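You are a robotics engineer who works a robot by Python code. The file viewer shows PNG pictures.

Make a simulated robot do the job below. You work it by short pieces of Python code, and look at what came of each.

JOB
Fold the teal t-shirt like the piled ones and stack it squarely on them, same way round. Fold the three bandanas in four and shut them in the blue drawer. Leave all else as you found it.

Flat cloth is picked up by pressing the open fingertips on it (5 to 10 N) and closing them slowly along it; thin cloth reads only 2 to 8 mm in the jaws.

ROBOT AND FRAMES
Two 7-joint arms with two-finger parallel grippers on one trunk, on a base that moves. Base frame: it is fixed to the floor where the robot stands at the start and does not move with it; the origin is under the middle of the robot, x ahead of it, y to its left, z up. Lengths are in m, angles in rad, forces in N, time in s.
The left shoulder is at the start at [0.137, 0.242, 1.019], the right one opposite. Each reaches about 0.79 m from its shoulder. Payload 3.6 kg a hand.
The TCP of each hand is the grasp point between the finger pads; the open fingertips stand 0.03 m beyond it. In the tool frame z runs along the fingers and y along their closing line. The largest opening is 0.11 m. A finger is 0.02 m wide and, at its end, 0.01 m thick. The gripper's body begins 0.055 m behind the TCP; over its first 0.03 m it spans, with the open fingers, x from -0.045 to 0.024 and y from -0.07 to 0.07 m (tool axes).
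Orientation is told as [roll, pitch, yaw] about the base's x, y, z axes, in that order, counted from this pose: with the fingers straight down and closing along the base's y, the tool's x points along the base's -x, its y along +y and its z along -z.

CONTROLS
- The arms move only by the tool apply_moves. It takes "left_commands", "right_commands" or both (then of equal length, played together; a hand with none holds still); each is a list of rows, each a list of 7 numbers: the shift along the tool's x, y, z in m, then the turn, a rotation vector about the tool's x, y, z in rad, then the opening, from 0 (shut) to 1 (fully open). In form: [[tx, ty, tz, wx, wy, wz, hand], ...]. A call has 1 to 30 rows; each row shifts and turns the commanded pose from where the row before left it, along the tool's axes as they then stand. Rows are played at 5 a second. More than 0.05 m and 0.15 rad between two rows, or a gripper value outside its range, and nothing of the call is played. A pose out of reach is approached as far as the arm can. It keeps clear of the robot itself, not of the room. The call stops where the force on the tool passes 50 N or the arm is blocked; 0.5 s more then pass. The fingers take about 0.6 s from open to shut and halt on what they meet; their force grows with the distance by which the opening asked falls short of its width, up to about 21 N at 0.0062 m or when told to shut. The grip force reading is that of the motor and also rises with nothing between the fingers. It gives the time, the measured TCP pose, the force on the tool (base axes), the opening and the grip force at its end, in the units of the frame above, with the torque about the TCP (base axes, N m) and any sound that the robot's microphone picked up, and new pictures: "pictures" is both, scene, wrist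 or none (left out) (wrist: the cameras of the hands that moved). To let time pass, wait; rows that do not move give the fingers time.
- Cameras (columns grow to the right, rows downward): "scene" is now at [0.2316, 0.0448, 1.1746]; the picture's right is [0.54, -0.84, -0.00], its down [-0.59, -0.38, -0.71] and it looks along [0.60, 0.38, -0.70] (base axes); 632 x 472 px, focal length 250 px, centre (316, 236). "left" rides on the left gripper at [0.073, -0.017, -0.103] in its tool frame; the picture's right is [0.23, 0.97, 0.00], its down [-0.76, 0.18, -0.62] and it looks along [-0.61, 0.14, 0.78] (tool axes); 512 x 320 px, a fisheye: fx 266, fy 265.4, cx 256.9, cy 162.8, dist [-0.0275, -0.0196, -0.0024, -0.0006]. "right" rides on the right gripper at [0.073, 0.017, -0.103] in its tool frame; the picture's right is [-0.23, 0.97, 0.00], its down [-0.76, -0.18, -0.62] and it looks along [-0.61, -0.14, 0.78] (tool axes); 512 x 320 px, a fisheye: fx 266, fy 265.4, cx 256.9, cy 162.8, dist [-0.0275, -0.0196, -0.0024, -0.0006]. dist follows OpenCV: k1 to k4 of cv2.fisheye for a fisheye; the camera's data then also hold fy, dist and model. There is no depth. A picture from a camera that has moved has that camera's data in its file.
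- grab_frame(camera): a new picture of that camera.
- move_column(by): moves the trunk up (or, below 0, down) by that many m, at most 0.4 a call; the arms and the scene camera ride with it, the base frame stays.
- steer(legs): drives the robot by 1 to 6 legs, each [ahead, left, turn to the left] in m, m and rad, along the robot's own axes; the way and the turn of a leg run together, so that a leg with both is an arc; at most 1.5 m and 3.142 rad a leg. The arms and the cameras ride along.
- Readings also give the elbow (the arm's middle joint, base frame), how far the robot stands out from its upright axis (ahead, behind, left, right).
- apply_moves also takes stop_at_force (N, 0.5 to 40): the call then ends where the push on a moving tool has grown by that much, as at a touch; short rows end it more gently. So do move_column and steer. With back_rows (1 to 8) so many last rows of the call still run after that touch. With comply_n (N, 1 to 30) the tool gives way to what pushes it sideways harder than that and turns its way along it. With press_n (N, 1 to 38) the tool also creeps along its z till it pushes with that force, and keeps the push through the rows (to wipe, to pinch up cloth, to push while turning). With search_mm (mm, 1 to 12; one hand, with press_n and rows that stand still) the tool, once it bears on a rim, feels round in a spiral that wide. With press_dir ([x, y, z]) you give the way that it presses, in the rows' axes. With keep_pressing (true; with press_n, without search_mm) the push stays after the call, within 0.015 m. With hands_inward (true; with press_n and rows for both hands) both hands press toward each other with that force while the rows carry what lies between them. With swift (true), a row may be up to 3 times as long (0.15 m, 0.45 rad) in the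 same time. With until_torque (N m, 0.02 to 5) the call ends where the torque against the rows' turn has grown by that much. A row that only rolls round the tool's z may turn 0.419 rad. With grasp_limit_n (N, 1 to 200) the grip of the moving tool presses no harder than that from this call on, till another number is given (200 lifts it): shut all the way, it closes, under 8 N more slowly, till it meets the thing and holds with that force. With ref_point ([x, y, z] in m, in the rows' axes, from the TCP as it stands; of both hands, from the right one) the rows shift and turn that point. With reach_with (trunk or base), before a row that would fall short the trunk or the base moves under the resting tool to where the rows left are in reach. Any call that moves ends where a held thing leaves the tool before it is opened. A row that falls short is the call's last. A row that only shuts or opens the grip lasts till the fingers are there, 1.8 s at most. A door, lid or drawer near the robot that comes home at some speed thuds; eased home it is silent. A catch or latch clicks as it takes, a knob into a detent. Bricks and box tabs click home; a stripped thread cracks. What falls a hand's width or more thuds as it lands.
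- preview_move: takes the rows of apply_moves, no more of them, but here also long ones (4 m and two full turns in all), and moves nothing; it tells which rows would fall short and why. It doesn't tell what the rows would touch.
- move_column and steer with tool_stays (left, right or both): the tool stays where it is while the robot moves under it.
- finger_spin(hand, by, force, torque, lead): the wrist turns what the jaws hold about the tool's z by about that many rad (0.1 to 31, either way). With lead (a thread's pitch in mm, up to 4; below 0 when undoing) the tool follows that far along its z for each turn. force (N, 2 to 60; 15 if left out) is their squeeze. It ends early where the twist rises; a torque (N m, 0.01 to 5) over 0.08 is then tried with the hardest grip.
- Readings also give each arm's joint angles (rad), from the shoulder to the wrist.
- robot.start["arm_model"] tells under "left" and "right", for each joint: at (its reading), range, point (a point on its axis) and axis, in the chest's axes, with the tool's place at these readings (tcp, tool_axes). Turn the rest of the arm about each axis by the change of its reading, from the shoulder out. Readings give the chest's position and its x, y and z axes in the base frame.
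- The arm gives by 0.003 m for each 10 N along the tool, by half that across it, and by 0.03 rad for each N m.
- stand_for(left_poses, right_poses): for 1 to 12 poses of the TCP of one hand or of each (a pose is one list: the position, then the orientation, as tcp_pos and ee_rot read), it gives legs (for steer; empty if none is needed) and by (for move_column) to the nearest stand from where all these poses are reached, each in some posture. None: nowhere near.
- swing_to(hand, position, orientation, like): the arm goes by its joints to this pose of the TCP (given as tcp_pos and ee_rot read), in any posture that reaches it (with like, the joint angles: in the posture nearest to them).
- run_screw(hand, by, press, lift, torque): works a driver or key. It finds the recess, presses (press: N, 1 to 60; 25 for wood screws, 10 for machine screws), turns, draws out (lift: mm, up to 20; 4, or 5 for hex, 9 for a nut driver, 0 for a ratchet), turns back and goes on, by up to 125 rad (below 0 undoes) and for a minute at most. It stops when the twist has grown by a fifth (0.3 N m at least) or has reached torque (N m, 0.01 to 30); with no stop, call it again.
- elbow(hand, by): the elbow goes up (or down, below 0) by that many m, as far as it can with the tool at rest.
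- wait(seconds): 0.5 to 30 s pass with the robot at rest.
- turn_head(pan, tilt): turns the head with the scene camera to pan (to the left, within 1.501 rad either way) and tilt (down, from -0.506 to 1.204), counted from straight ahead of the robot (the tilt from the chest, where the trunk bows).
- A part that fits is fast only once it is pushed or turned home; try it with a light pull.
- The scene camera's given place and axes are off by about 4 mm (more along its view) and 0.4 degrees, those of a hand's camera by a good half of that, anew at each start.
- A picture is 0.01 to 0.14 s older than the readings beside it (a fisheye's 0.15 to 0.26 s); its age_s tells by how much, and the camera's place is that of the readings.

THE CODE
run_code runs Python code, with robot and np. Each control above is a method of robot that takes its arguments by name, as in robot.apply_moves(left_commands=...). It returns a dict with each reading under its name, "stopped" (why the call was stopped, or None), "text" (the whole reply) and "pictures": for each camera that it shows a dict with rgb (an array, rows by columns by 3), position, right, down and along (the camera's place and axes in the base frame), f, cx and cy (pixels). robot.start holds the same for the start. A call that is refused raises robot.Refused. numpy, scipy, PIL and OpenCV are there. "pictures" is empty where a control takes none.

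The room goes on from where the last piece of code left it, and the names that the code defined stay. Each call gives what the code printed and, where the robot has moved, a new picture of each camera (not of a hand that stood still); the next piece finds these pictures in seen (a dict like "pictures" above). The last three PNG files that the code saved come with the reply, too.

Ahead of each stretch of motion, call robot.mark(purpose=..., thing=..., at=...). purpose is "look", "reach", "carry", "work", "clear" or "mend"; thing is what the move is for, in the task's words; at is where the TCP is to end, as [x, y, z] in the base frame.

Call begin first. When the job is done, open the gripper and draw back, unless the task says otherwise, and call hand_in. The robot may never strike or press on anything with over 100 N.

Request:
begin()

```text
The code runs in /workdir/runs/start0.
time_s: 0.0
left_tcp_pos: [0.376, 0.4437, 1.0184]
left_ee_rot: [0.009, 0.005, 0.0]
left_force: [0.0, 0.0, 0.0]
left_torque: [0.0, 0.0, 0.0]
left_width: 0.11
left_grip_force: 0.1
left_joint angles: [0.789, 2.0, -0.08, 2.037, 2.855, -2.171, 1.15]
left_elbow: [0.1071, 0.5261, 1.146]
right_tcp_pos: [0.351, 0.0368, 0.933]
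right_ee_rot: [0.005, -0.005, 0.0]
right_force: [0.0, 0.0, 0.0]
right_torque: [0.0, 0.0, 0.0]
right_width: 0.11
right_grip_force: 0.1
right_joint angles: [2.431, 0.096, -1.627, 2.037, 2.517, -1.6, 2.349]
right_elbow: [0.4078, -0.2431, 1.1751]
trunk travel left (down, up): [-0.139, 0.625]
robot x, y, heading: [-0.0011, -0.0013, -0.001]
stands out: [0.48, 0.27, 0.6, 0.31]
chest position: [0.1185, 0.0003, 1.0252]
chest axes: [[0.9447, -0.0001, -0.3278], [0.0, 1.0, -0.0002], [0.3278, 0.0002, 0.9447]]
head pan, tilt: [0.572, 0.78]
at 0 s; pictures: scene, right, left
```

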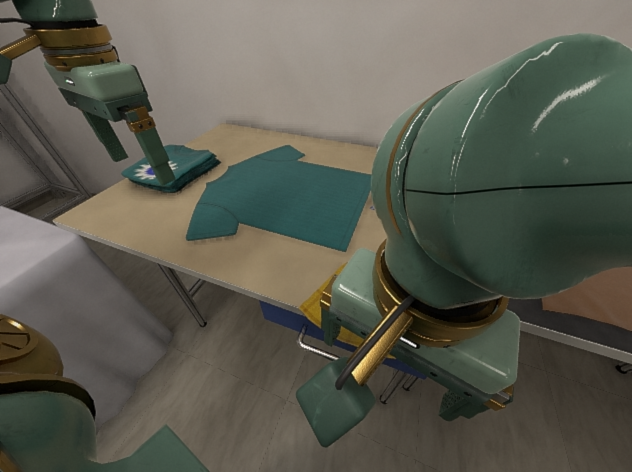

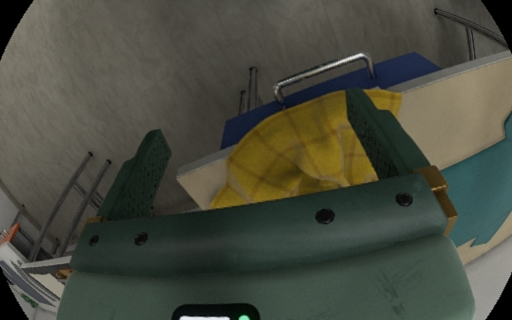

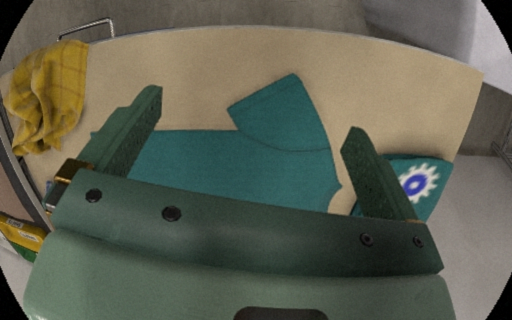

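```python
import cv2, json
from PIL import Image
print(robot.start.keys())
for k,v in robot.start.items():
    if k not in('pictures',): print(k, str(v)[:1500])
for k,p in robot.start['pictures'].items():
    print(k,{a:b for a,b in p.items() if a!='rgb'})
def save(p,name,s=2,crop=None):
    im=p['rgb'] if isinstance(p,dict) else p
    if crop: im=im[crop[1]:crop[3],crop[0]:crop[2]]
    im=cv2.resize(np.asarray(im,dtype=np.uint8),None,fx=s,fy=s,interpolation=cv2.INTER_CUBIC)
    Image.fromarray(im).save(name)
save(robot.start['pictures']['scene'],'s0.png',2)
save(robot.start['pictures']['left'],'l0.png',2)
save(robot.start['pictures']['right'],'r0.png',2)
```

```text
dict_keys(['stopped', 'text', 'time_s', 'left_tcp_pos', 'left_ee_rot', 'left_force', 'left_torque', 'left_width', 'left_grip_force', 'left_joint angles', 'left_elbow', 'right_tcp_pos', 'right_ee_rot', 'right_force', 'right_torque', 'right_width', 'right_grip_force', 'right_joint angles', 'right_elbow', 'trunk travel left (down, up)', 'robot x, y, heading', 'stands out', 'chest position', 'chest axes', 'head pan, tilt', 'pictures', 'arm_model'])
stopped None
text time_s: 0.0
left_tcp_pos: [0.376, 0.4437, 1.0184]
left_ee_rot: [0.009, 0.005, 0.0]
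left_force: [0.0, 0.0, 0.0]
left_torque: [0.0, 0.0, 0.0]
left_width: 0.11
left_grip_force: 0.1
left_joint angles: [0.789, 2.0, -0.08, 2.037, 2.855, -2.171, 1.15]
left_elbow: [0.1071, 0.5261, 1.146]
right_tcp_pos: [0.351, 0.0368, 0.933]
right_ee_rot: [0.005, -0.005, 0.0]
right_force: [0.0, 0.0, 0.0]
right_torque: [0.0, 0.0, 0.0]
right_width: 0.11
right_grip_force: 0.1
right_joint angles: [2.431, 0.096, -1.627, 2.037, 2.517, -1.6, 2.349]
right_elbow: [0.4078, -0.2431, 1.1751]
trunk travel left (down, up): [-0.139, 0.625]
robot x, y, heading: [-0.0011, -0.0013, -0.001]
stands out: [0.48, 0.27, 0.6, 0.31]
chest position: [0.1185, 0.0003, 1.0252]
chest axes: [[0.9447, -0.0001, -0.3278], [0.0, 1.0, -0.0002], [0.3278, 0.0002, 0.9447]]
head pan, tilt: [0.572, 0.78]
time_s 0.0
left_tcp_pos [0.376, 0.4437, 1.0184]
left_ee_rot [0.009, 0.005, 0.0]
left_force [0.0, 0.0, 0.0]
left_torque [0.0, 0.0, 0.0]
left_width 0.11
left_grip_force 0.1
left_joint angles [0.789, 2.0, -0.08, 2.037, 2.855, -2.171, 1.15]
left_elbow [0.1071, 0.5261, 1.146]
right_tcp_pos [0.351, 0.0368, 0.933]
right_ee_rot [0.005, -0.005, 0.0]
right_force [0.0, 0.0, 0.0]
right_torque [0.0, 0.0, 0.0]
right_width 0.11
right_grip_force 0.1
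right_joint angles [2.431, 0.096, -1.627, 2.037, 2.517, -1.6, 2.349]
right_elbow [0.4078, -0.2431, 1.1751]
trunk travel left (down, up) [-0.139, 0.625]
robot x, y, heading [-0.0011, -0.0013, -0.001]
stands out [0.48, 0.27, 0.6, 0.31]
chest position [0.1185, 0.0003, 1.0252]
chest axes [[0.9447, -0.0001, -0.3278], [0.0, 1.0, -0.0002], [0.3278, 0.0002, 0.9447]]
head pan, tilt [0.572, 0.78]
arm_model {'left': {'at': [0.78941, 1.99962, -0.08063, 2.0361, 2.85571, -2.17119, 1.15052], 'range': [[-1.15192, 2.96706], [-0.40143, 2.56563], [-2.56563, 2.56563], [0.03491, 2.51327], [-2.86234, 2.86234], [-2.86234, 2.86234], [-3.00197, 3.00197]], 'point': [[0.0193, 0.1735, 0.0002], [0.0193, 0.2415, 0.0002], [-0.0083, 0.3266, 0.0276], [-0.0509, 0.5262, 0.1107], [0.0255, 0.5155, 0.1689], [0.1834, 0.4414, 0.258], [0.2012, 0.4419, 0.206]], 'axis': [[0.0001, -1.0, -0.0002], [0.7038, -0.0001, 0.7104], [0.2954, -0.9094, -0.2928], [0.5872, 0.4146, -0.6951], [-0.806, 0.3782, -0.4553], [-0.9091, -0.3574, 0.2139], [-0.3238, -0.0096, 0.9461]], 'slides': [False, False, False, False, False, False, False], 'tcp': [0.2449, 0.4432, 0.0783], 'tool_axes': [[-0.9461, 0.0009, -0.3238], [-0.0023, 1.0, 0.0094], [0.3238, 0.0096, -0.9461]]}, 'right': {'at': [2.43159, 0.09669, -1.62665, 2.03732, 2.51659, -1.60047, 2.34834], 'range': [[-1.15192, 2.96706], [-0.40143, 2.56563], [-2.56563, 2.56563], [0.03491, 2.51327], [-2.86234, 2.86234], [-2.86234, 2.86234], [-3.00197, 3.00197]], 'point': [[0.0193, -0.1739, 0.0001], [0.0193, -0.2419, 0.0001], [0.08, -0.251, 0.0708], [0.2247, -0.2431, 0.2368], [0.2247, -0.1468, 0.2287], [0.186, 0.0355, 0.1686], [0.2043, 0.0358, 0.1168]], 'axis': [[0.0001, -1.0, -0.0002], [0.7588, 0.0002, -0.6514], [0.6483, -0.0967, 0.7552], [-0.7541, 0.0553, 0.6544], [-0.1978, 0.931, -0.3066], [0.7479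, 0.6096, -0.2627], [0.3334, 0.0051, -0.9428]], 'slides': [False, False, False, False, False, Fa
scene {'position': array([0.2316, 0.0448, 1.1746]), 'right': array([ 5.412e-01, -8.409e-01, -1.000e-04]), 'down': array([-0.5916, -0.3807, -0.7107]), 'along': array([ 0.5975,  0.3847, -0.7035]), 'f': 250.2, 'cx': 316.0, 'cy': 236.0, 'age_s': 0.032}
right {'position': array([0.278 , 0.0536, 1.0355]), 'right': array([0.2286, 0.9735, 0.0057]), 'down': array([ 0.757 , -0.1815,  0.6276]), 'along': array([ 0.6121, -0.1392, -0.7785]), 'f': 266.0, 'cx': 256.9, 'cy': 162.8, 'fy': 265.4, 'dist': array([-0.0275, -0.0196, -0.0024, -0.0006]), 'model': 'fisheye', 'age_s': 0.168}
left {'position': array([0.3034, 0.4252, 1.1217]), 'right': array([-0.2254,  0.9742,  0.0092]), 'down': array([0.764 , 0.1708, 0.6222]), 'along': array([ 0.6045,  0.1473, -0.7829]), 'f': 266.0, 'cx': 256.9, 'cy': 162.8, 'fy': 265.4, 'dist': array([-0.0275, -0.0196, -0.0024, -0.0006]), 'model': 'fisheye', 'age_s': 0.213}
at 0 s; pictures: s0.png, l0.png, r0.png
```

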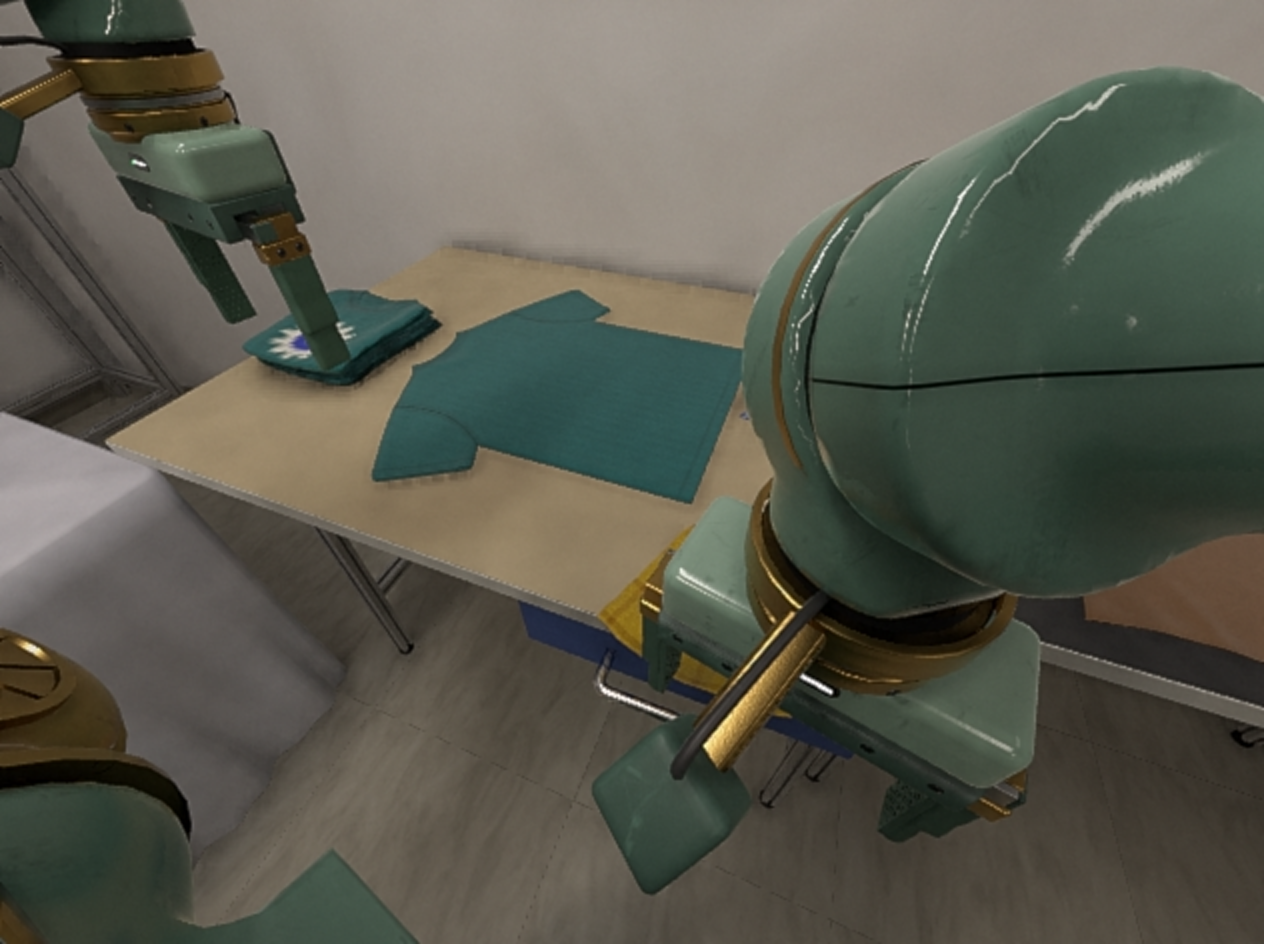

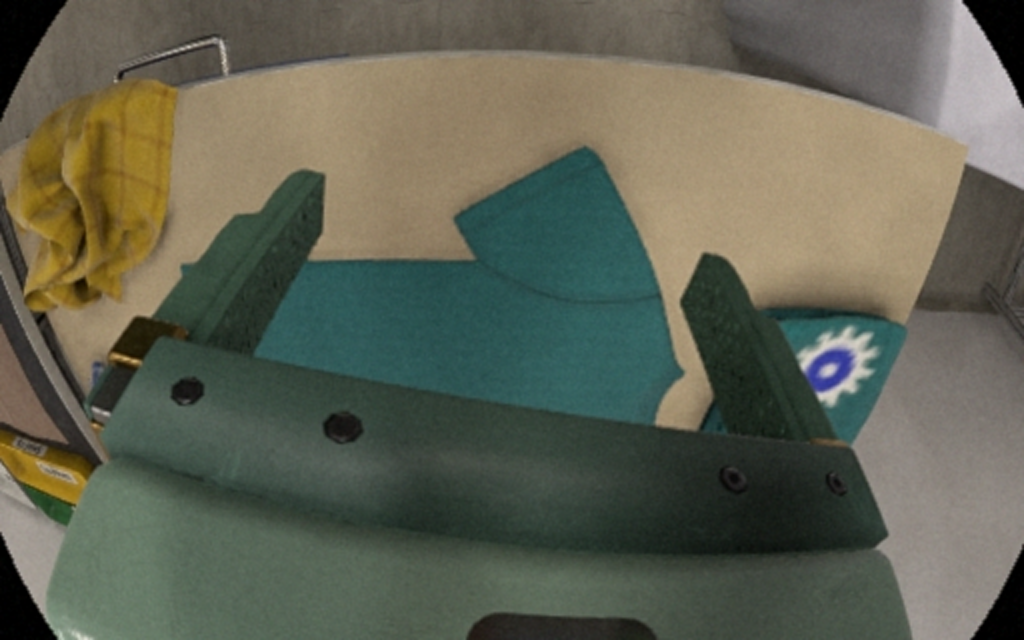

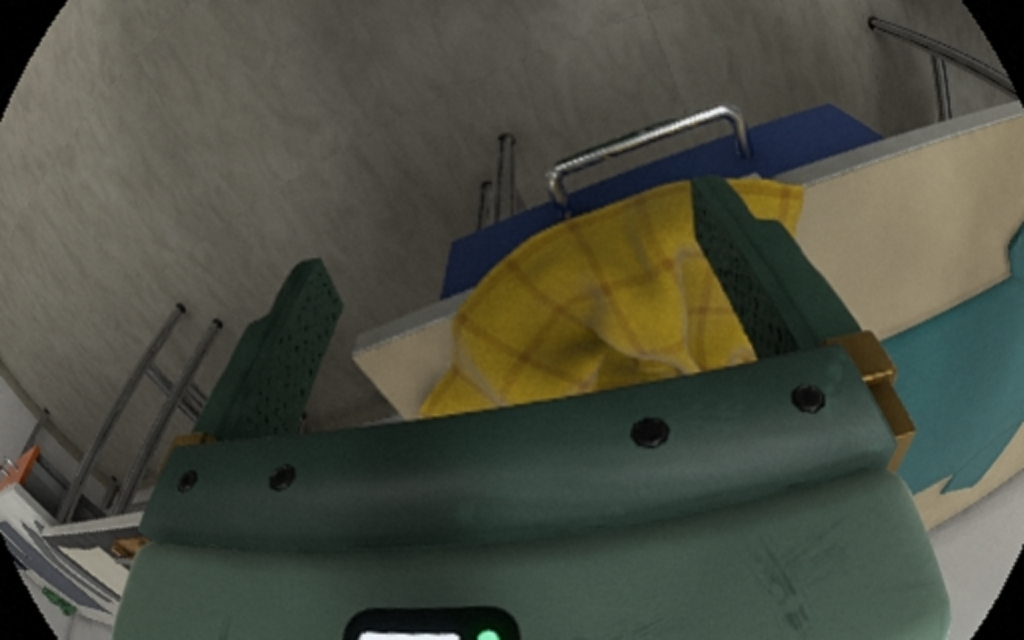

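```python
from scipy.spatial.transform import Rotation as Rot
def ray(p,u,v):
    if p.get('model')=='fisheye':
        K=np.array([[p['f'],0,p['cx']],[0,p['fy'],p['cy']],[0,0,1.]])
        x,y=cv2.fisheye.undistortPoints(np.array([[[u,v]]],float),K,np.array(p['dist'],float))[0,0]
    else:
        x=(u-p['cx'])/p['f']; y=(v-p['cy'])/p['f']
    d=np.array(p['right'])*x+np.array(p['down'])*y+np.array(p['along'])
    return np.array(p['position']),d/np.linalg.norm(d)
def onz(p,u,v,z):
    o,d=ray(p,u,v); return o+d*(z-o[2])/d[2]
def proj(p,P):
    P=np.atleast_2d(np.array(P,float))-np.array(p['position'])
    x=P@np.array(p['right']);y=P@np.array(p['down']);z=P@np.array(p['along'])
    if p.get('model')=='fisheye':
        r=np.hypot(x,y)+1e-12; th=np.arctan2(r,z); k=p['dist']
        td=th*(1+k[0]*th**2+k[1]*th**4+k[2]*th**6+k[3]*th**8)
        u=p['cx']+p['f']*td*x/r; v=p['cy']+p['fy']*td*y/r
        u[th>1.35]=-9999
    else:
        u=p['cx']+p['f']*x/z; v=p['cy']+p['f']*y/z
        u[z<=0.01]=-9999
    return np.stack([u,v],1)
def tri(obs):
    A=np.zeros((3,3));b=np.zeros(3);rs=[]
    for p,u,v in obs:
        o,d=ray(p,u,v);M=np.eye(3)-np.outer(d,d);A+=M;b+=M@o;rs.append((o,M))
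    X=np.linalg.solve(A,b)
    return X,[round(float(np.linalg.norm(M@(X-o))),4) for o,M in rs]
S0=robot.start['pictures']['scene'];L0=robot.start['pictures']['left'];R0=robot.start['pictures']['right']
print('sleeve outer corner',tri([(S0,373/2,478/2),(L0,587/2,146/2)]))
print('sleeve inner corner',tri([(S0,472/2,467/2),(L0,455/2,218/2)]))
print('table corner',tri([(S0,106/2,441/2),(L0,968/2,146/2)]))
robot.mark(purpose='look',thing='the three bandanas',at=[0.351,0.037,0.933])
r=robot.turn_head(pan=-0.75,tilt=0.65)
S1=r['pictures']['scene']; save(S1,'s1.png',2)
```

```text
sleeve outer corner (array([0.40698823, 0.50422196, 0.77351195]), [0.0005, 0.0005])
sleeve inner corner (array([0.48284619, 0.42619476, 0.77117174]), [0.0016, 0.0016])
table corner (array([0.27195186, 0.88565406, 0.7466715 ]), [0.0023, 0.0023])
at 2 s; pictures: scene, s1.png
```

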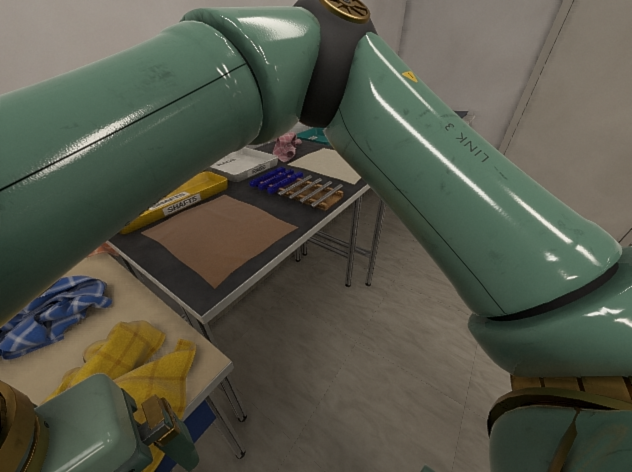

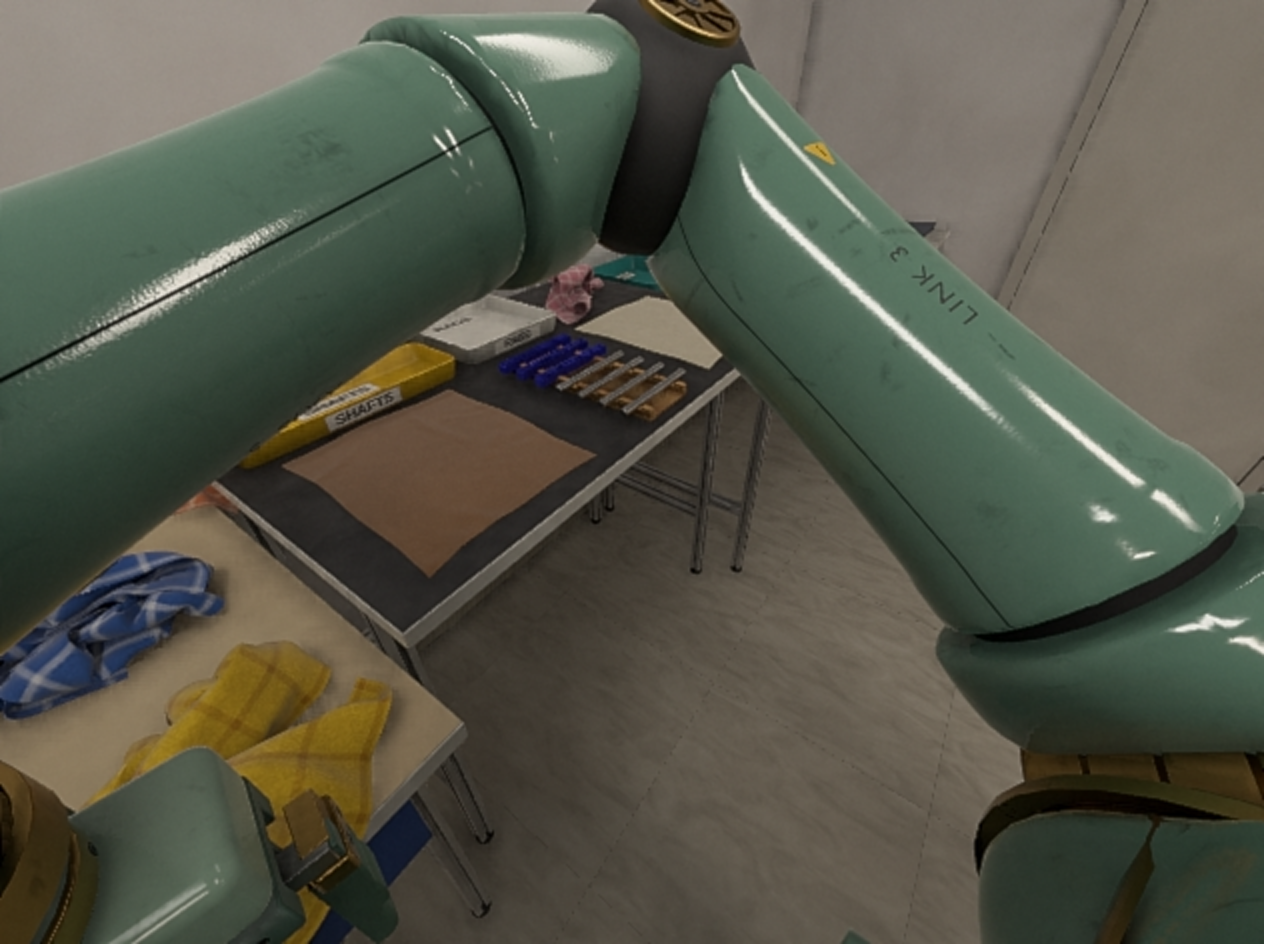

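```python
print('near right corner',tri([(S1,466/2,722/2),(R0,354/2,355/2)]))
def top(p,z,x0,x1,y0,y1,res=0.002,grid=0.1,name=None):
    # picture: up = +x, left = +y
    xs=np.arange(x1,x0,-res); ys=np.arange(y1,y0,-res)
    X,Y=np.meshgrid(xs,ys,indexing='ij')
    uv=proj(p,np.stack([X.ravel(),Y.ravel(),np.full(X.size,z)],1)).astype(np.float32)
    im=cv2.remap(np.asarray(p['rgb'],np.uint8),uv[:,0].reshape(X.shape),uv[:,1].reshape(X.shape),cv2.INTER_CUBIC)
    if grid:
        im=im.copy(); ov=im.copy()
        for x in np.arange(np.ceil(x0/grid)*grid,x1,grid):
            i=int(round((x1-x)/res)); cv2.line(ov,(0,i),(im.shape[1],i),(255,255,255),1)
        for y in np.arange(np.ceil(y0/grid)*grid,y1,grid):
            j=int(round((y1-y)/res)); cv2.line(ov,(j,0),(j,im.shape[0]),(255,255,255),1)
        im=cv2.addWeighted(im,0.75,ov,0.25,0)
        for x in np.arange(np.ceil(x0/grid)*grid,x1,grid):
            i=int(round((x1-x)/res)); cv2.putText(im,'%.2f'%x,(2,i-2),0,0.4,(255,255,255),1)
        for y in np.arange(np.ceil(y0/grid)*grid,y1,grid):
            j=int(round((y1-y)/res)); cv2.putText(im,'%.2f'%y,(j+2,12),0,0.4,(255,255,255),1)
    if name: Image.fromarray(im).save(name)
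    return im
top(S0,0.765,0.1,1.4,-0.4,1.2,0.0015,name='t0.png')
top(S1,0.765,0.1,1.4,-0.4,1.2,0.0015,name='t1.png')
top(L0,0.765,0.1,1.4,-0.4,1.2,0.0015,name='t2.png');
```

```text
near right corner (array([ 0.4639885 , -0.09572728,  0.79023708]), [0.0056, 0.0056])
at 2 s; pictures: t0.png, t1.png, t2.png
```

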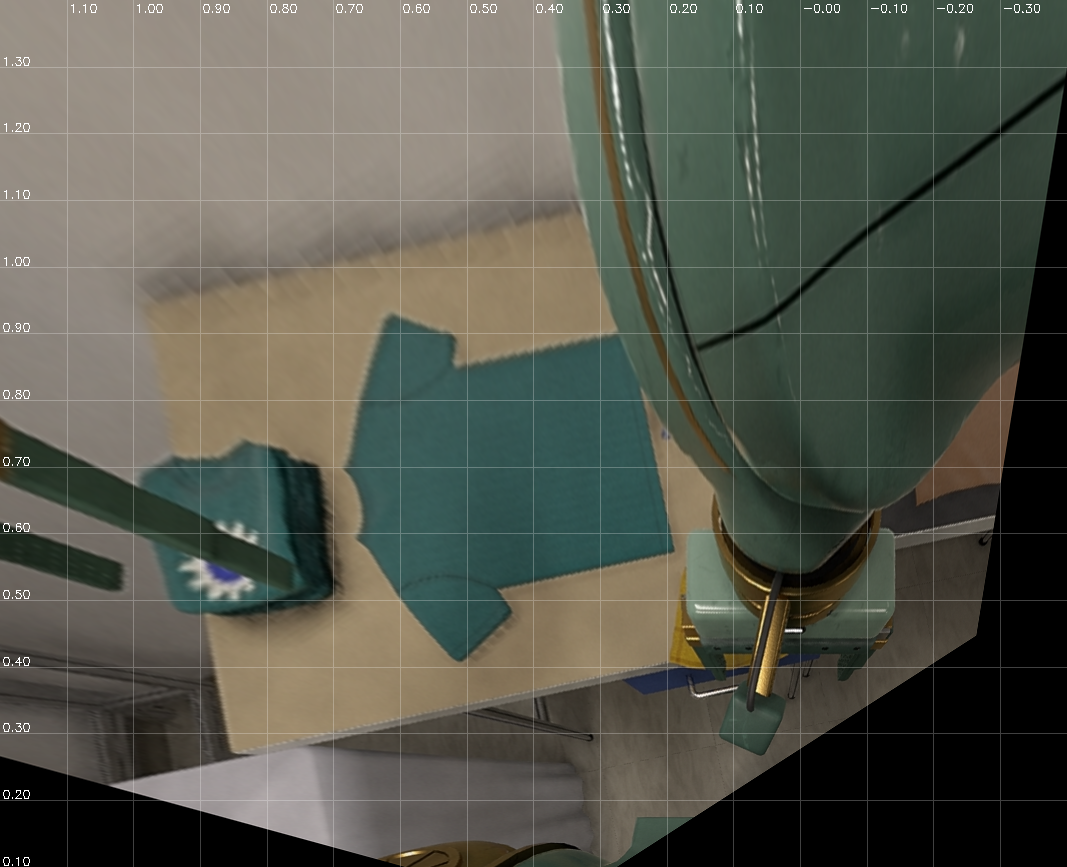

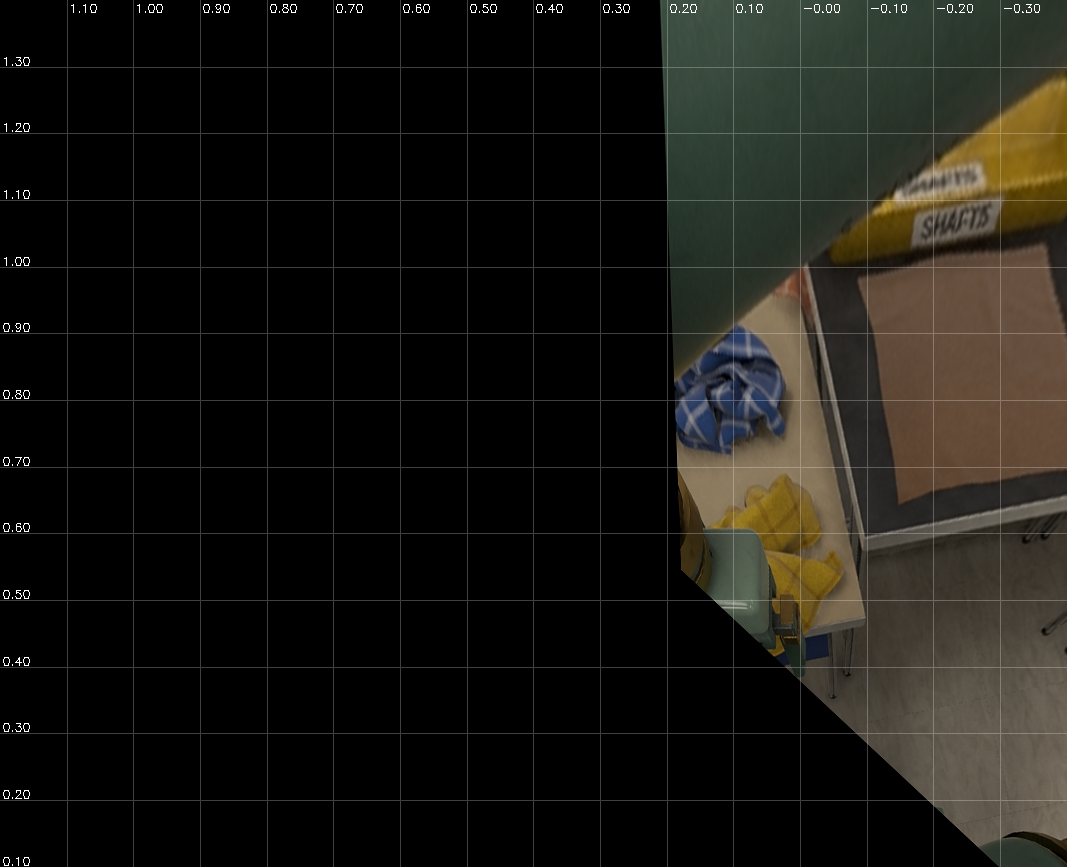

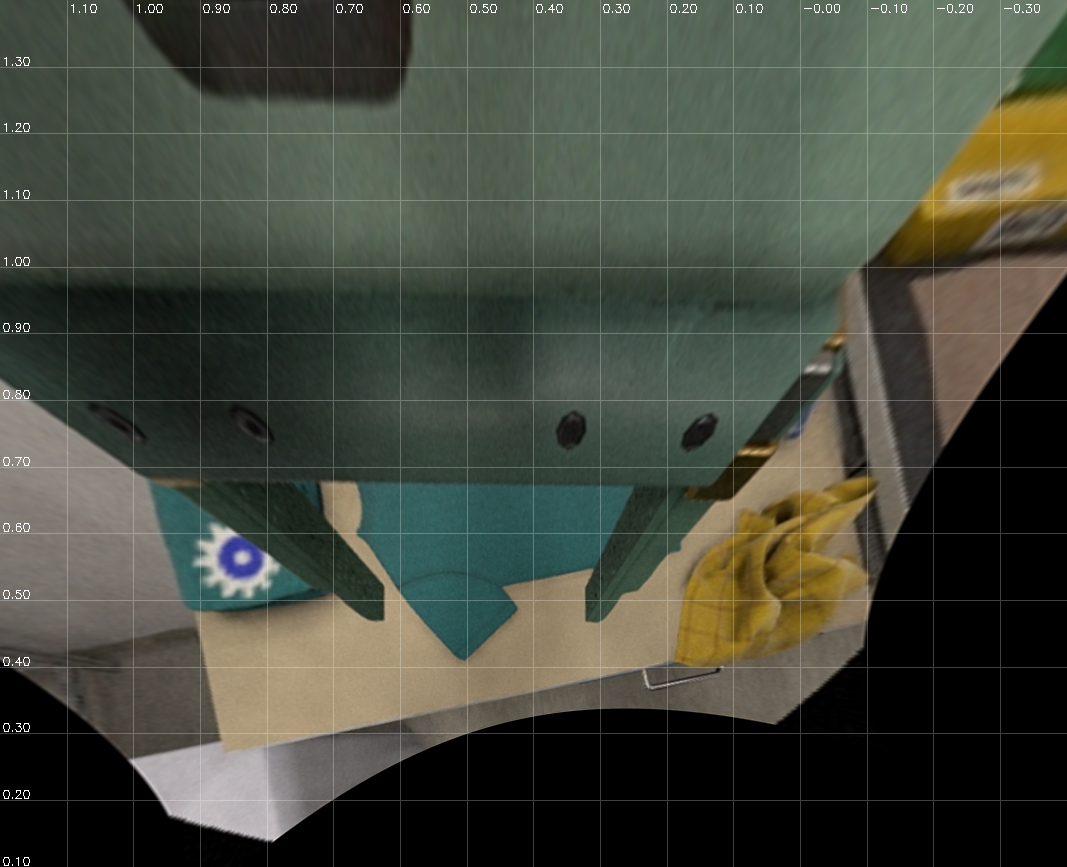

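```python
TH=0.207
def Rz(a): return Rot.from_euler('z',a).as_matrix()
def toT(P): return Rz(-TH)@np.array(P,float)
def toB(P): return Rz(TH)@np.array(P,float)
np.set_printoptions(precision=4,suppress=True)
for n,(p,u,v,z) in dict(drape1=(S0,345/2,680/2,0),drape2=(S0,195/2,860/2,0),drapetop=(S0,160/2,472/2,0.76),drapetop2=(S0,0,572/2,.76),legL=(S0,405/2,650/2,0),legR=(S0,767/2,805/2,0),legR1=(S1,480/2,912/2,0),leg2=(S1,487/2,838/2,0),basecorner=(S0,333/2,850/2,0.3)).items():
    print(n,toT(onz(p,u,v,z)))
X,e=tri([(S0,598/2,688/2),(L0,220/2,38/2),(R0,733/2,108/2)]);print('handle left bend',toT(X),e)
X,e=tri([(L0,120/2,72/2),(R0,550/2,176/2)]);print('handle right bend',toT(X),e)
X,e=tri([(S0,527/2,637/2),(R0,830/2,104/2)]);print('drawer bottom left',toT(X),e)
X,e=tri([(S0,852/2,756/2),(R0,452/2,241/2)]);print('drawer bottom right',toT(X),e)
print(robot.start['arm_model'])
```

```text
drape1 [0.4546 0.8019 0.    ]
drape2 [0.0885 0.8154 0.    ]
drapetop [0.4287 0.6651 0.76  ]
drapetop2 [0.276  0.6747 0.76  ]
legL [0.5653 0.7187 0.    ]
legR [ 0.5581 -0.1689  0.    ]
legR1 [ 0.5725 -0.1432  0.    ]
leg2 [ 0.6485 -0.2281  0.    ]
basecorner [0.2035 0.4351 0.3   ]
handle left bend [0.4152 0.0994 0.6866] [0.0072, 0.0038, 0.0103]
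handle right bend [ 0.4229 -0.0395  0.6792] [0.0069, 0.0069]
drawer bottom left [0.4338 0.1803 0.6963] [0.0084, 0.0084]
drawer bottom right [ 0.4403 -0.1337  0.6828] [0.0062, 0.0062]
{'left': {'at': [0.78941, 1.99962, -0.08063, 2.0361, 2.85571, -2.17119, 1.15052], 'range': [[-1.15192, 2.96706], [-0.40143, 2.56563], [-2.56563, 2.56563], [0.03491, 2.51327], [-2.86234, 2.86234], [-2.86234, 2.86234], [-3.00197, 3.00197]], 'point': [[0.0193, 0.1735, 0.0002], [0.0193, 0.2415, 0.0002], [-0.0083, 0.3266, 0.0276], [-0.0509, 0.5262, 0.1107], [0.0255, 0.5155, 0.1689], [0.1834, 0.4414, 0.258], [0.2012, 0.4419, 0.206]], 'axis': [[0.0001, -1.0, -0.0002], [0.7038, -0.0001, 0.7104], [0.2954, -0.9094, -0.2928], [0.5872, 0.4146, -0.6951], [-0.806, 0.3782, -0.4553], [-0.9091, -0.3574, 0.2139], [-0.3238, -0.0096, 0.9461]], 'slides': [False, False, False, False, False, False, False], 'tcp': [0.2449, 0.4432, 0.0783], 'tool_axes': [[-0.9461, 0.0009, -0.3238], [-0.0023, 1.0, 0.0094], [0.3238, 0.0096, -0.9461]]}, 'right': {'at': [2.43159, 0.09669, -1.62665, 2.03732, 2.51659, -1.60047, 2.34834], 'range': [[-1.15192, 2.96706], [-0.40143, 2.56563], [-2.56563, 2.56563], [0.03491, 2.51327], [-2.86234, 2.86234], [-2.86234, 2.86234], [-3.00197, 3.00197]], 'point': [[0.0193, -0.1739, 0.0001], [0.0193, -0.2419, 0.0001], [0.08, -0.251, 0.0708], [0.2247, -0.2431, 0.2368], [0.2247, -0.1468, 0.2287], [0.186, 0.0355, 0.1686], [0.2043, 0.0358, 0.1168]], 'axis': [[0.0001, -1.0, -0.0002], [0.7588, 0.0002, -0.6514], [0.6483, -0.0967, 0.7552], [-0.7541, 0.0553, 0.6544], [-0.1978, 0.931, -0.3066], [0.7479, 0.6096, -0.2627], [0.3334, 0.0051, -0.9428]], 'slides': [False, False, False, False, False, False, False], 'tcp': [0.2493, 0.0365, -0.0105], 'tool_axes': [[-0.9428, 0.0008, -0.3334], [-0.001, 1.0, 0.0051], [0.3334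, 0.0051, -0.9428]]}}
at 2 s; pictures: none, as the robot has not moved
```

```python
R00=np.diag([-1.,1.,-1.])
def rotm(rpy): return Rot.from_euler('xyz',rpy).as_matrix()@R00
def rpyof(R): return Rot.from_matrix(R@R00).as_euler('xyz')
ST={'r':robot.start}
OPEN={'left':1.0,'right':1.0}
def upd(r):
    d=dict(ST['r']); d.update({k:v for k,v in r.items() if k!='pictures'}); ST['r']=d; return r
upd(r)
def cur(h):
    r=ST['r']; return toT(r[h+'_tcp_pos']), Rz(-TH)@rotm(r[h+'_ee_rot']), OPEN[h]
def ori(yaw=0,pitch=0,roll=0):
    # in table frame; pitch<0 : fingers point forward
    return rotm([roll,pitch,yaw])
def show(r=None):
    r=ST['r']
    for h in('left','right'):
        p,R,o=cur(h)
        print(h,'T',p,'rpy',rpyof(R),'F',toT(r[h+'_force']).round(1),'w',r[h+'_width'],'gf',r[h+'_grip_force'],'elb',toT(r[h+'_elbow']).round(2),'q',r[h+'_joint angles'])
    b=r['robot x, y, heading']
    print('t',r['time_s'],'stopped',r['stopped'],'| base T',toT([b[0],b[1],0])[:2],round(b[2]-TH,4),'chest',toT(r['chest position']),'trunk',r['trunk travel left (down, up)'])
    ex=[l for l in r['text'].split('\n') if not any(l.startswith(k) for k in('time_s','left_','right_','trunk travel','robot x','stands out','chest','head pan'))]
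    if ex: print('  ',ex)
def interp(a,b,t):
    p=a[0]+(np.array(b[0])-a[0])*t
    rv=Rot.from_matrix(a[1].T@b[1]).as_rotvec()
    return (p,a[1]@Rot.from_rotvec(rv*t).as_matrix(),a[2]+(b[2]-a[2])*t)
def need(a,b,v=0.045,w=0.14):
    return max(np.linalg.norm(np.array(b[0])-a[0])/v,Rot.from_matrix(a[1].T@b[1]).magnitude()/w)
def rows(start,poses):
    out=[];p,R,_=start
    for q,Q,o in poses:
        out.append([float(x) for x in list(R.T@(np.array(q)-p))+list(Rot.from_matrix(R.T@Q).as_rotvec())+[min(1,max(0,o))]])
        p,R=np.array(q),Q
    return out
def W(p,R,o): return (np.array(p,float),R,o)
def plan(L=None,R=None,v=0.045,w=0.14,smooth=1):
    # way points for each hand (same count); gives poses per row, corners rounded, eased ends
    hs={h:[cur(h)]+list(x) for h,x in(('left',L),('right',R)) if x}
    m=len(next(iter(hs.values())))-1
    c=np.array([max(max(need(x[i],x[i+1],v,w) for x in hs.values()),1e-3) for i in range(m)])
    cum=np.r_[0,np.cumsum(c)];tot=cum[-1]
    n=max(1,int(np.ceil(tot+(1.0 if tot>1.5 else 0))))
    sp=np.ones(n)
    if n>2: sp[0]=sp[-1]=0.5
    s=np.cumsum(sp)/sp.sum()*tot
    out={}
    for h,x in hs.items():
        ps=[]
        for t in s:
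            i=min(m-1,int(np.searchsorted(cum,t-1e-9)-1)); i=max(i,0)
            ps.append(interp(x[i],x[i+1],min(1,(t-cum[i])/c[i])))
        for _ in range(smooth if m>1 else 0):
            P=np.array([x[0][0]]+[q[0] for q in ps]);Q=P.copy();Q[1:-1]=0.25*P[:-2]+0.5*P[1:-1]+0.25*P[2:]
            ps=[(Q[i+1],q[1],q[2]) for i,q in enumerate(ps)]
        out[h]=ps
    return out
def play(pl,quiet=False,**kw):
    rw={h:rows(cur(h),ps) for h,ps in pl.items()}
    n=len(next(iter(rw.values())))
    k=int(np.ceil(n/30)); step=int(np.ceil(n/k))
    for i in range(0,n,step):
        r=upd(robot.apply_moves(**{h+'_commands':x[i:i+step] for h,x in rw.items()},**kw))
        for h,x in rw.items(): OPEN[h]=x[i:i+step][-1][6]
        if r['stopped']: break
    if not quiet: show()
    return r
def go(L=None,R=None,v=0.045,w=0.14,smooth=1,**kw): return play(plan(L,R,v,w,smooth),**kw)
def prev(L=None,R=None):
    r=robot.preview_move(**{h+'_commands':rows(cur(h),x) for h,x in(('left',L),('right',R)) if x})
    print(r['text'] if isinstance(r,dict) else r); return r
def mark(purpose,thing,at): robot.mark(purpose=purpose,thing=thing,at=[float(x) for x in toB(at)])
def drive(u,v,hd=0.0,**kw):
    b=ST['r']['robot x, y, heading']; d=toB([u,v,0])-np.array([b[0],b[1],0]); dh=hd+TH-b[2]
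    # arc: chord direction is at half the turn
    l=Rz(-(b[2]+dh/2))@d
    if abs(dh)>1e-3: l=l*(dh/2)/np.sin(dh/2)
    r=upd(robot.steer(legs=[[float(l[0]),float(l[1]),float(dh)]],**kw)); show(); return r
def topT(p,z,u0,u1,v0,v1,res=0.0015,grid=0.1,name=None,gain=1.0):
    xs=np.arange(u1,u0,-res); ys=np.arange(v1,v0,-res)
    X,Y=np.meshgrid(xs,ys,indexing='ij')
    P=np.stack([X.ravel(),Y.ravel(),np.full(X.size,z)],1)@Rz(TH).T
    uv=proj(p,P).astype(np.float32)
    im=cv2.remap(np.asarray(p['rgb'],np.uint8),uv[:,0].reshape(X.shape),uv[:,1].reshape(X.shape),cv2.INTER_CUBIC)
    if gain!=1: im=np.clip(im*float(gain),0,255).astype(np.uint8)
    if grid:
        ov=im.copy()
        gx=np.arange(np.ceil(u0/grid)*grid,u1,grid);gy=np.arange(np.ceil(v0/grid)*grid,v1,grid)
        for x in gx: i=int(round((u1-x)/res)); cv2.line(ov,(0,i),(im.shape[1],i),(255,255,255),1)
        for y in gy: j=int(round((v1-y)/res)); cv2.line(ov,(j,0),(j,im.shape[0]),(255,255,255),1)
        im=cv2.addWeighted(im,0.78,ov,0.22,0)
        for x in gx: i=int(round((u1-x)/res)); cv2.putText(im,'%.2f'%x,(2,i-2),0,0.4,(255,255,255),1)
        for y in gy: j=int(round((v1-y)/res)); cv2.putText(im,'%.2f'%y,(j+2,12),0,0.4,(255,255,255),1)
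    if name: Image.fromarray(im).save(name)
    return im
tR=W(toT([0.36,-0.42,1.0]),ori(-TH),1)
prev(R=[tR])
```

```text
right hand would fall short: row 1 (row 1: joint 1, 5 at its end (1 is at the shoulder); short by 0.135 m and 0.0 rad; another posture of the arm reaches the last pose; with reach_with the robot looks for a place from which the rows are in reach)
at 2 s; pictures: scene
```

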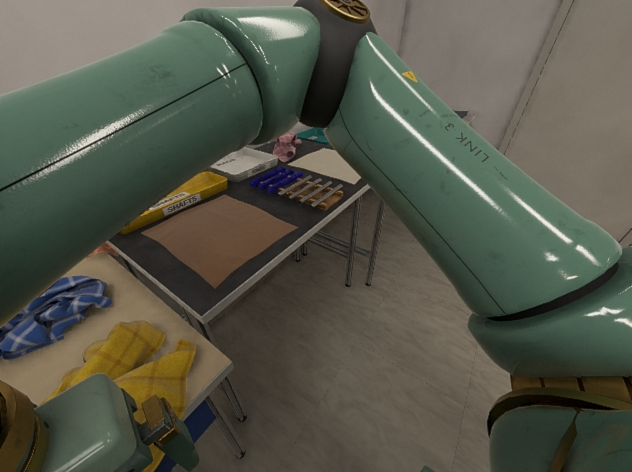

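```python
from scipy.optimize import least_squares
AM=robot.start['arm_model']
def fk(h,q,full=False):
    m=AM[h];R=np.eye(3);t=np.zeros(3);pts=[]
    for i in range(7):
        a=np.array(m['axis'][i]);a=a/np.linalg.norm(a);p=np.array(m['point'][i])
        pts.append(R@p+t)
        Ri=Rot.from_rotvec(a*(q[i]-m['at'][i])).as_matrix()
        t=R@(p-Ri@p)+t;R=R@Ri
    P=R@np.array(m['tcp'])+t;Q=R@np.array(m['tool_axes']).T
    return (P,Q,np.array(pts)) if full else (P,Q)
def chest():
    r=ST['r'];return np.array(r['chest position']),np.array(r['chest axes']).T
c,C=chest()
for h in('left','right'):
    P,Q,pts=fk(h,ST['r'][h+'_joint angles'],True);print(c+C@P,rpyof(C@Q));print(c+pts@C.T)
def ik(h,P,Q,q0,c,C,wm=0.02):
    lo,hi=np.array(AM[h]['range']).T
    Pc=C.T@(P-c);Qc=C.T@Q;mid=(lo+hi)/2;hw=(hi-lo)/2
    def f(q):
        p,R=fk(h,q);return np.r_[(p-Pc)*10,Rot.from_matrix(R.T@Qc).as_rotvec()*3,wm*((q-mid)/hw)**3]
    s=least_squares(f,np.clip(q0,lo+1e-3,hi-1e-3),bounds=(lo,hi),max_nfev=80)
    return s.x,np.linalg.norm(s.fun[:3])/10,np.linalg.norm(s.fun[3:6])/3
rng=np.random.default_rng(0)
for h,P in(('right',[0.42,-0.38,1.0]),('right',[0.6,-0.2,0.8]),('left',[0.6,0.2,0.8])):
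    lo,hi=np.array(AM[h]['range']).T; seen_=[]
    for k in range(14):
        q,e,er=ik(h,np.array(P),R00,rng.uniform(lo,hi),c,C,0.1)
        if e<0.003 and not any(np.abs(q-x).max()<0.4 for x in seen_):
            seen_.append(q);print(h,P,q.round(2),'elbow',(c+C@fk(h,q,True)[2][3]).round(2),'margin',np.minimum(q-lo,hi-q).min().round(2))
```

```text
[0.3759 0.4434 1.0189] [0.0086 0.0037 0.0003]
[[0.1368 0.1738 1.019 ]
 [0.1368 0.2418 1.019 ]
 [0.1198 0.3269 1.054 ]
 [0.1069 0.5265 1.1466]
 [0.1982 0.5158 1.1765]
 [0.3766 0.4418 1.2088]
 [0.3764 0.4422 1.1538]]
[0.3507 0.0365 0.934 ] [ 0.005  -0.0048 -0.0018]
[[ 0.1368 -0.1736  1.019 ]
 [ 0.1368 -0.2416  1.019 ]
 [ 0.2172 -0.2508  1.066 ]
 [ 0.4082 -0.2432  1.1757]
 [ 0.4057 -0.1469  1.168 ]
 [ 0.3498  0.0355  1.1239]
 [ 0.35    0.0358  1.069 ]]
right [0.42, -0.38, 1.0] [-0.01  1.84  0.79  2.06 -1.96  2.28  3.  ] elbow [ 0.19 -0.54  1.11] margin 0.0
right [0.42, -0.38, 1.0] [ 0.35  2.07  0.28  2.06  2.75 -1.91  1.17] elbow [ 0.16 -0.51  1.17] margin 0.11
right [0.6, -0.2, 0.8] [ 1.8   0.66 -1.51  1.57  2.1  -1.91  1.52] elbow [ 0.4  -0.41  0.99] margin 0.76
right [0.6, -0.2, 0.8] [-0.97  2.55  1.08  1.57  2.23 -1.47  1.31] elbow [ 0.4  -0.4   1.08] margin 0.02
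left [0.6, 0.2, 0.8] [-0.97  2.55  1.08  1.57  2.23 -1.47  1.31] elbow [0.4  0.4  1.08] margin 0.02
left [0.6, 0.2, 0.8] [ 1.8   0.66 -1.51  1.57  2.1  -1.91  1.52] elbow [0.4  0.41 0.99] margin 0.76
left [0.6, 0.2, 0.8] [ 2.06  0.63 -1.9   1.57 -1.91  1.6  -2.71] elbow [0.4  0.4  1.05] margin 0.29
at 2 s; pictures: none, as the robot has not moved
```

```python
QN=np.array([1.8,0.66,-1.51,1.57,2.1,-1.91,1.52])
for P in([0.42,-0.38,1.0],[0.45,-0.36,0.95],[0.45,-0.33,0.92],[0.5,-0.36,0.93],[0.4,-0.36,0.9]):
    q,e,er=ik('right',np.array(P),R00,QN,c,C,0.1);print(P,q.round(2),round(e,4),(c+C@fk('right',q,True)[2][3]).round(2))
    prev(R=[W(toT(P),ori(-TH),1)])
```

```text
[0.42, -0.38, 1.0] [ 2.9   1.34 -2.09  2.07  2.86 -2.38  1.62] 0.0041 [ 0.2  -0.54  1.09]
right hand would fall short: row 1 (row 1: joint 1, 5 at its end (1 is at the shoulder); short by 0.011 m and 0.0 rad; another posture of the arm reaches the last pose; with reach_with the robot looks for a place from which the rows are in reach)
[0.45, -0.36, 0.95] [ 2.29  1.32 -1.59  2.07  2.68 -2.31  1.64] 0.0006 [ 0.24 -0.54  1.06]
every row is in reach
[0.45, -0.33, 0.92] [ 2.18  1.28 -1.57  2.15  2.55 -2.18  1.66] 0.0004 [ 0.25 -0.53  1.05]
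every row is in reach
[0.5, -0.36, 0.93] [ 2.2   1.21 -1.6   1.91  2.53 -2.21  1.5 ] 0.0004 [ 0.27 -0.52  1.06]
every row is in reach
[0.4, -0.36, 0.9] [ 1.92  1.49 -1.31  2.31  2.54 -2.21  1.62] 0.0006 [ 0.19 -0.55  1.03]
every row is in reach
at 2 s; pictures: scene
```

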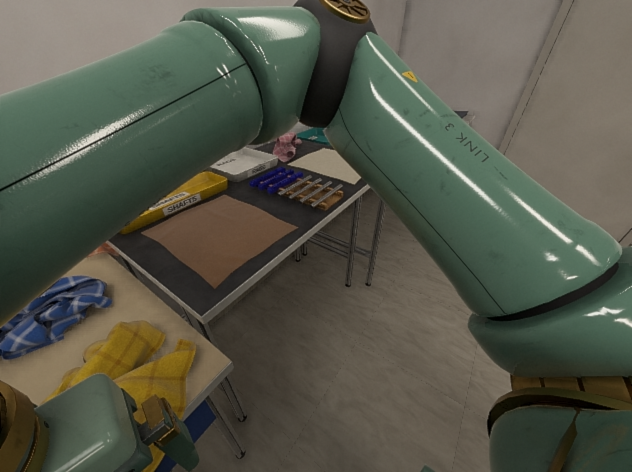

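```python
p=toT([0.44,-0.39,0.95])
mark('look','the table with the t-shirt and bandanas',p)
go(R=[W(p,ori(-TH),1)])
mark('reach','teal t-shirt',[0.56,-0.09,0.95])
r=drive(0.12,0.30)
r=upd(robot.turn_head(pan=0,tilt=0.62))
S2=r['pictures']['scene'];save(S2,'s2.png',2);topT(S2,0.765,0.35,1.25,-0.35,0.95,0.00125,name='t.png');print({a:b for a,b in S2.items() if a!='rgb'}, r['stands out'])
```

```text
left T [0.4593 0.3567 1.0185] rpy [ 0.009  0.005 -0.209] F [-0.1 -0.1 -0.1] w 0.11 gf 0.1 elb [0.21 0.49 1.15] q [0.789, 2.002, -0.08, 2.035, 2.857, -2.171, 1.148]
right T [ 0.3491 -0.4724  0.9498] rpy [ 0.005  0.    -0.209] F [ 0.1  0.2 -0.2] w 0.11 gf 0.0 elb [ 0.09 -0.58  1.06] q [2.466, 1.405, -1.763, 2.068, 2.69, -2.327, 1.548]
t 4.5 stopped None | base T [-0.0013 -0.001 ] -0.208 chest [ 0.1162 -0.0243  1.0247] trunk [-0.139, 0.625]
   ["right joints allow a turn about the tool's z of: [1.571, -4.712]"]
left T [0.4974 0.7476 1.0183] rpy [0.008 0.005 0.001] F [-0.1  0.2  0.3] w 0.11 gf 0.2 elb [0.23 0.83 1.15] q [0.789, 2.002, -0.08, 2.035, 2.857, -2.171, 1.148]
right T [ 0.5616 -0.0864  0.9494] rpy [ 0.002 -0.002 -0.001] F [-0.1  0.1  0. ] w 0.11 gf 0.1 elb [ 0.33 -0.24  1.06] q [2.464, 1.405, -1.765, 2.068, 2.686, -2.325, 1.55]
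t 7.1 stopped None | base T [0.1233 0.3012] -0.002 chest [0.2405 0.3036 1.0247] trunk [-0.138, 0.625]
{'position': array([0.3028, 0.3744, 1.1877]), 'right': array([ 0.2081, -0.9781,  0.    ]), 'down': array([-0.5693, -0.1211, -0.8131]), 'along': array([ 0.7953,  0.1692, -0.5821]), 'f': 250.2, 'cx': 316.0, 'cy': 236.0, 'age_s': 0.037} [0.49, 0.3, 0.6, 0.61]
at 9 s; pictures: scene, right, left, s2.png, t.png
```

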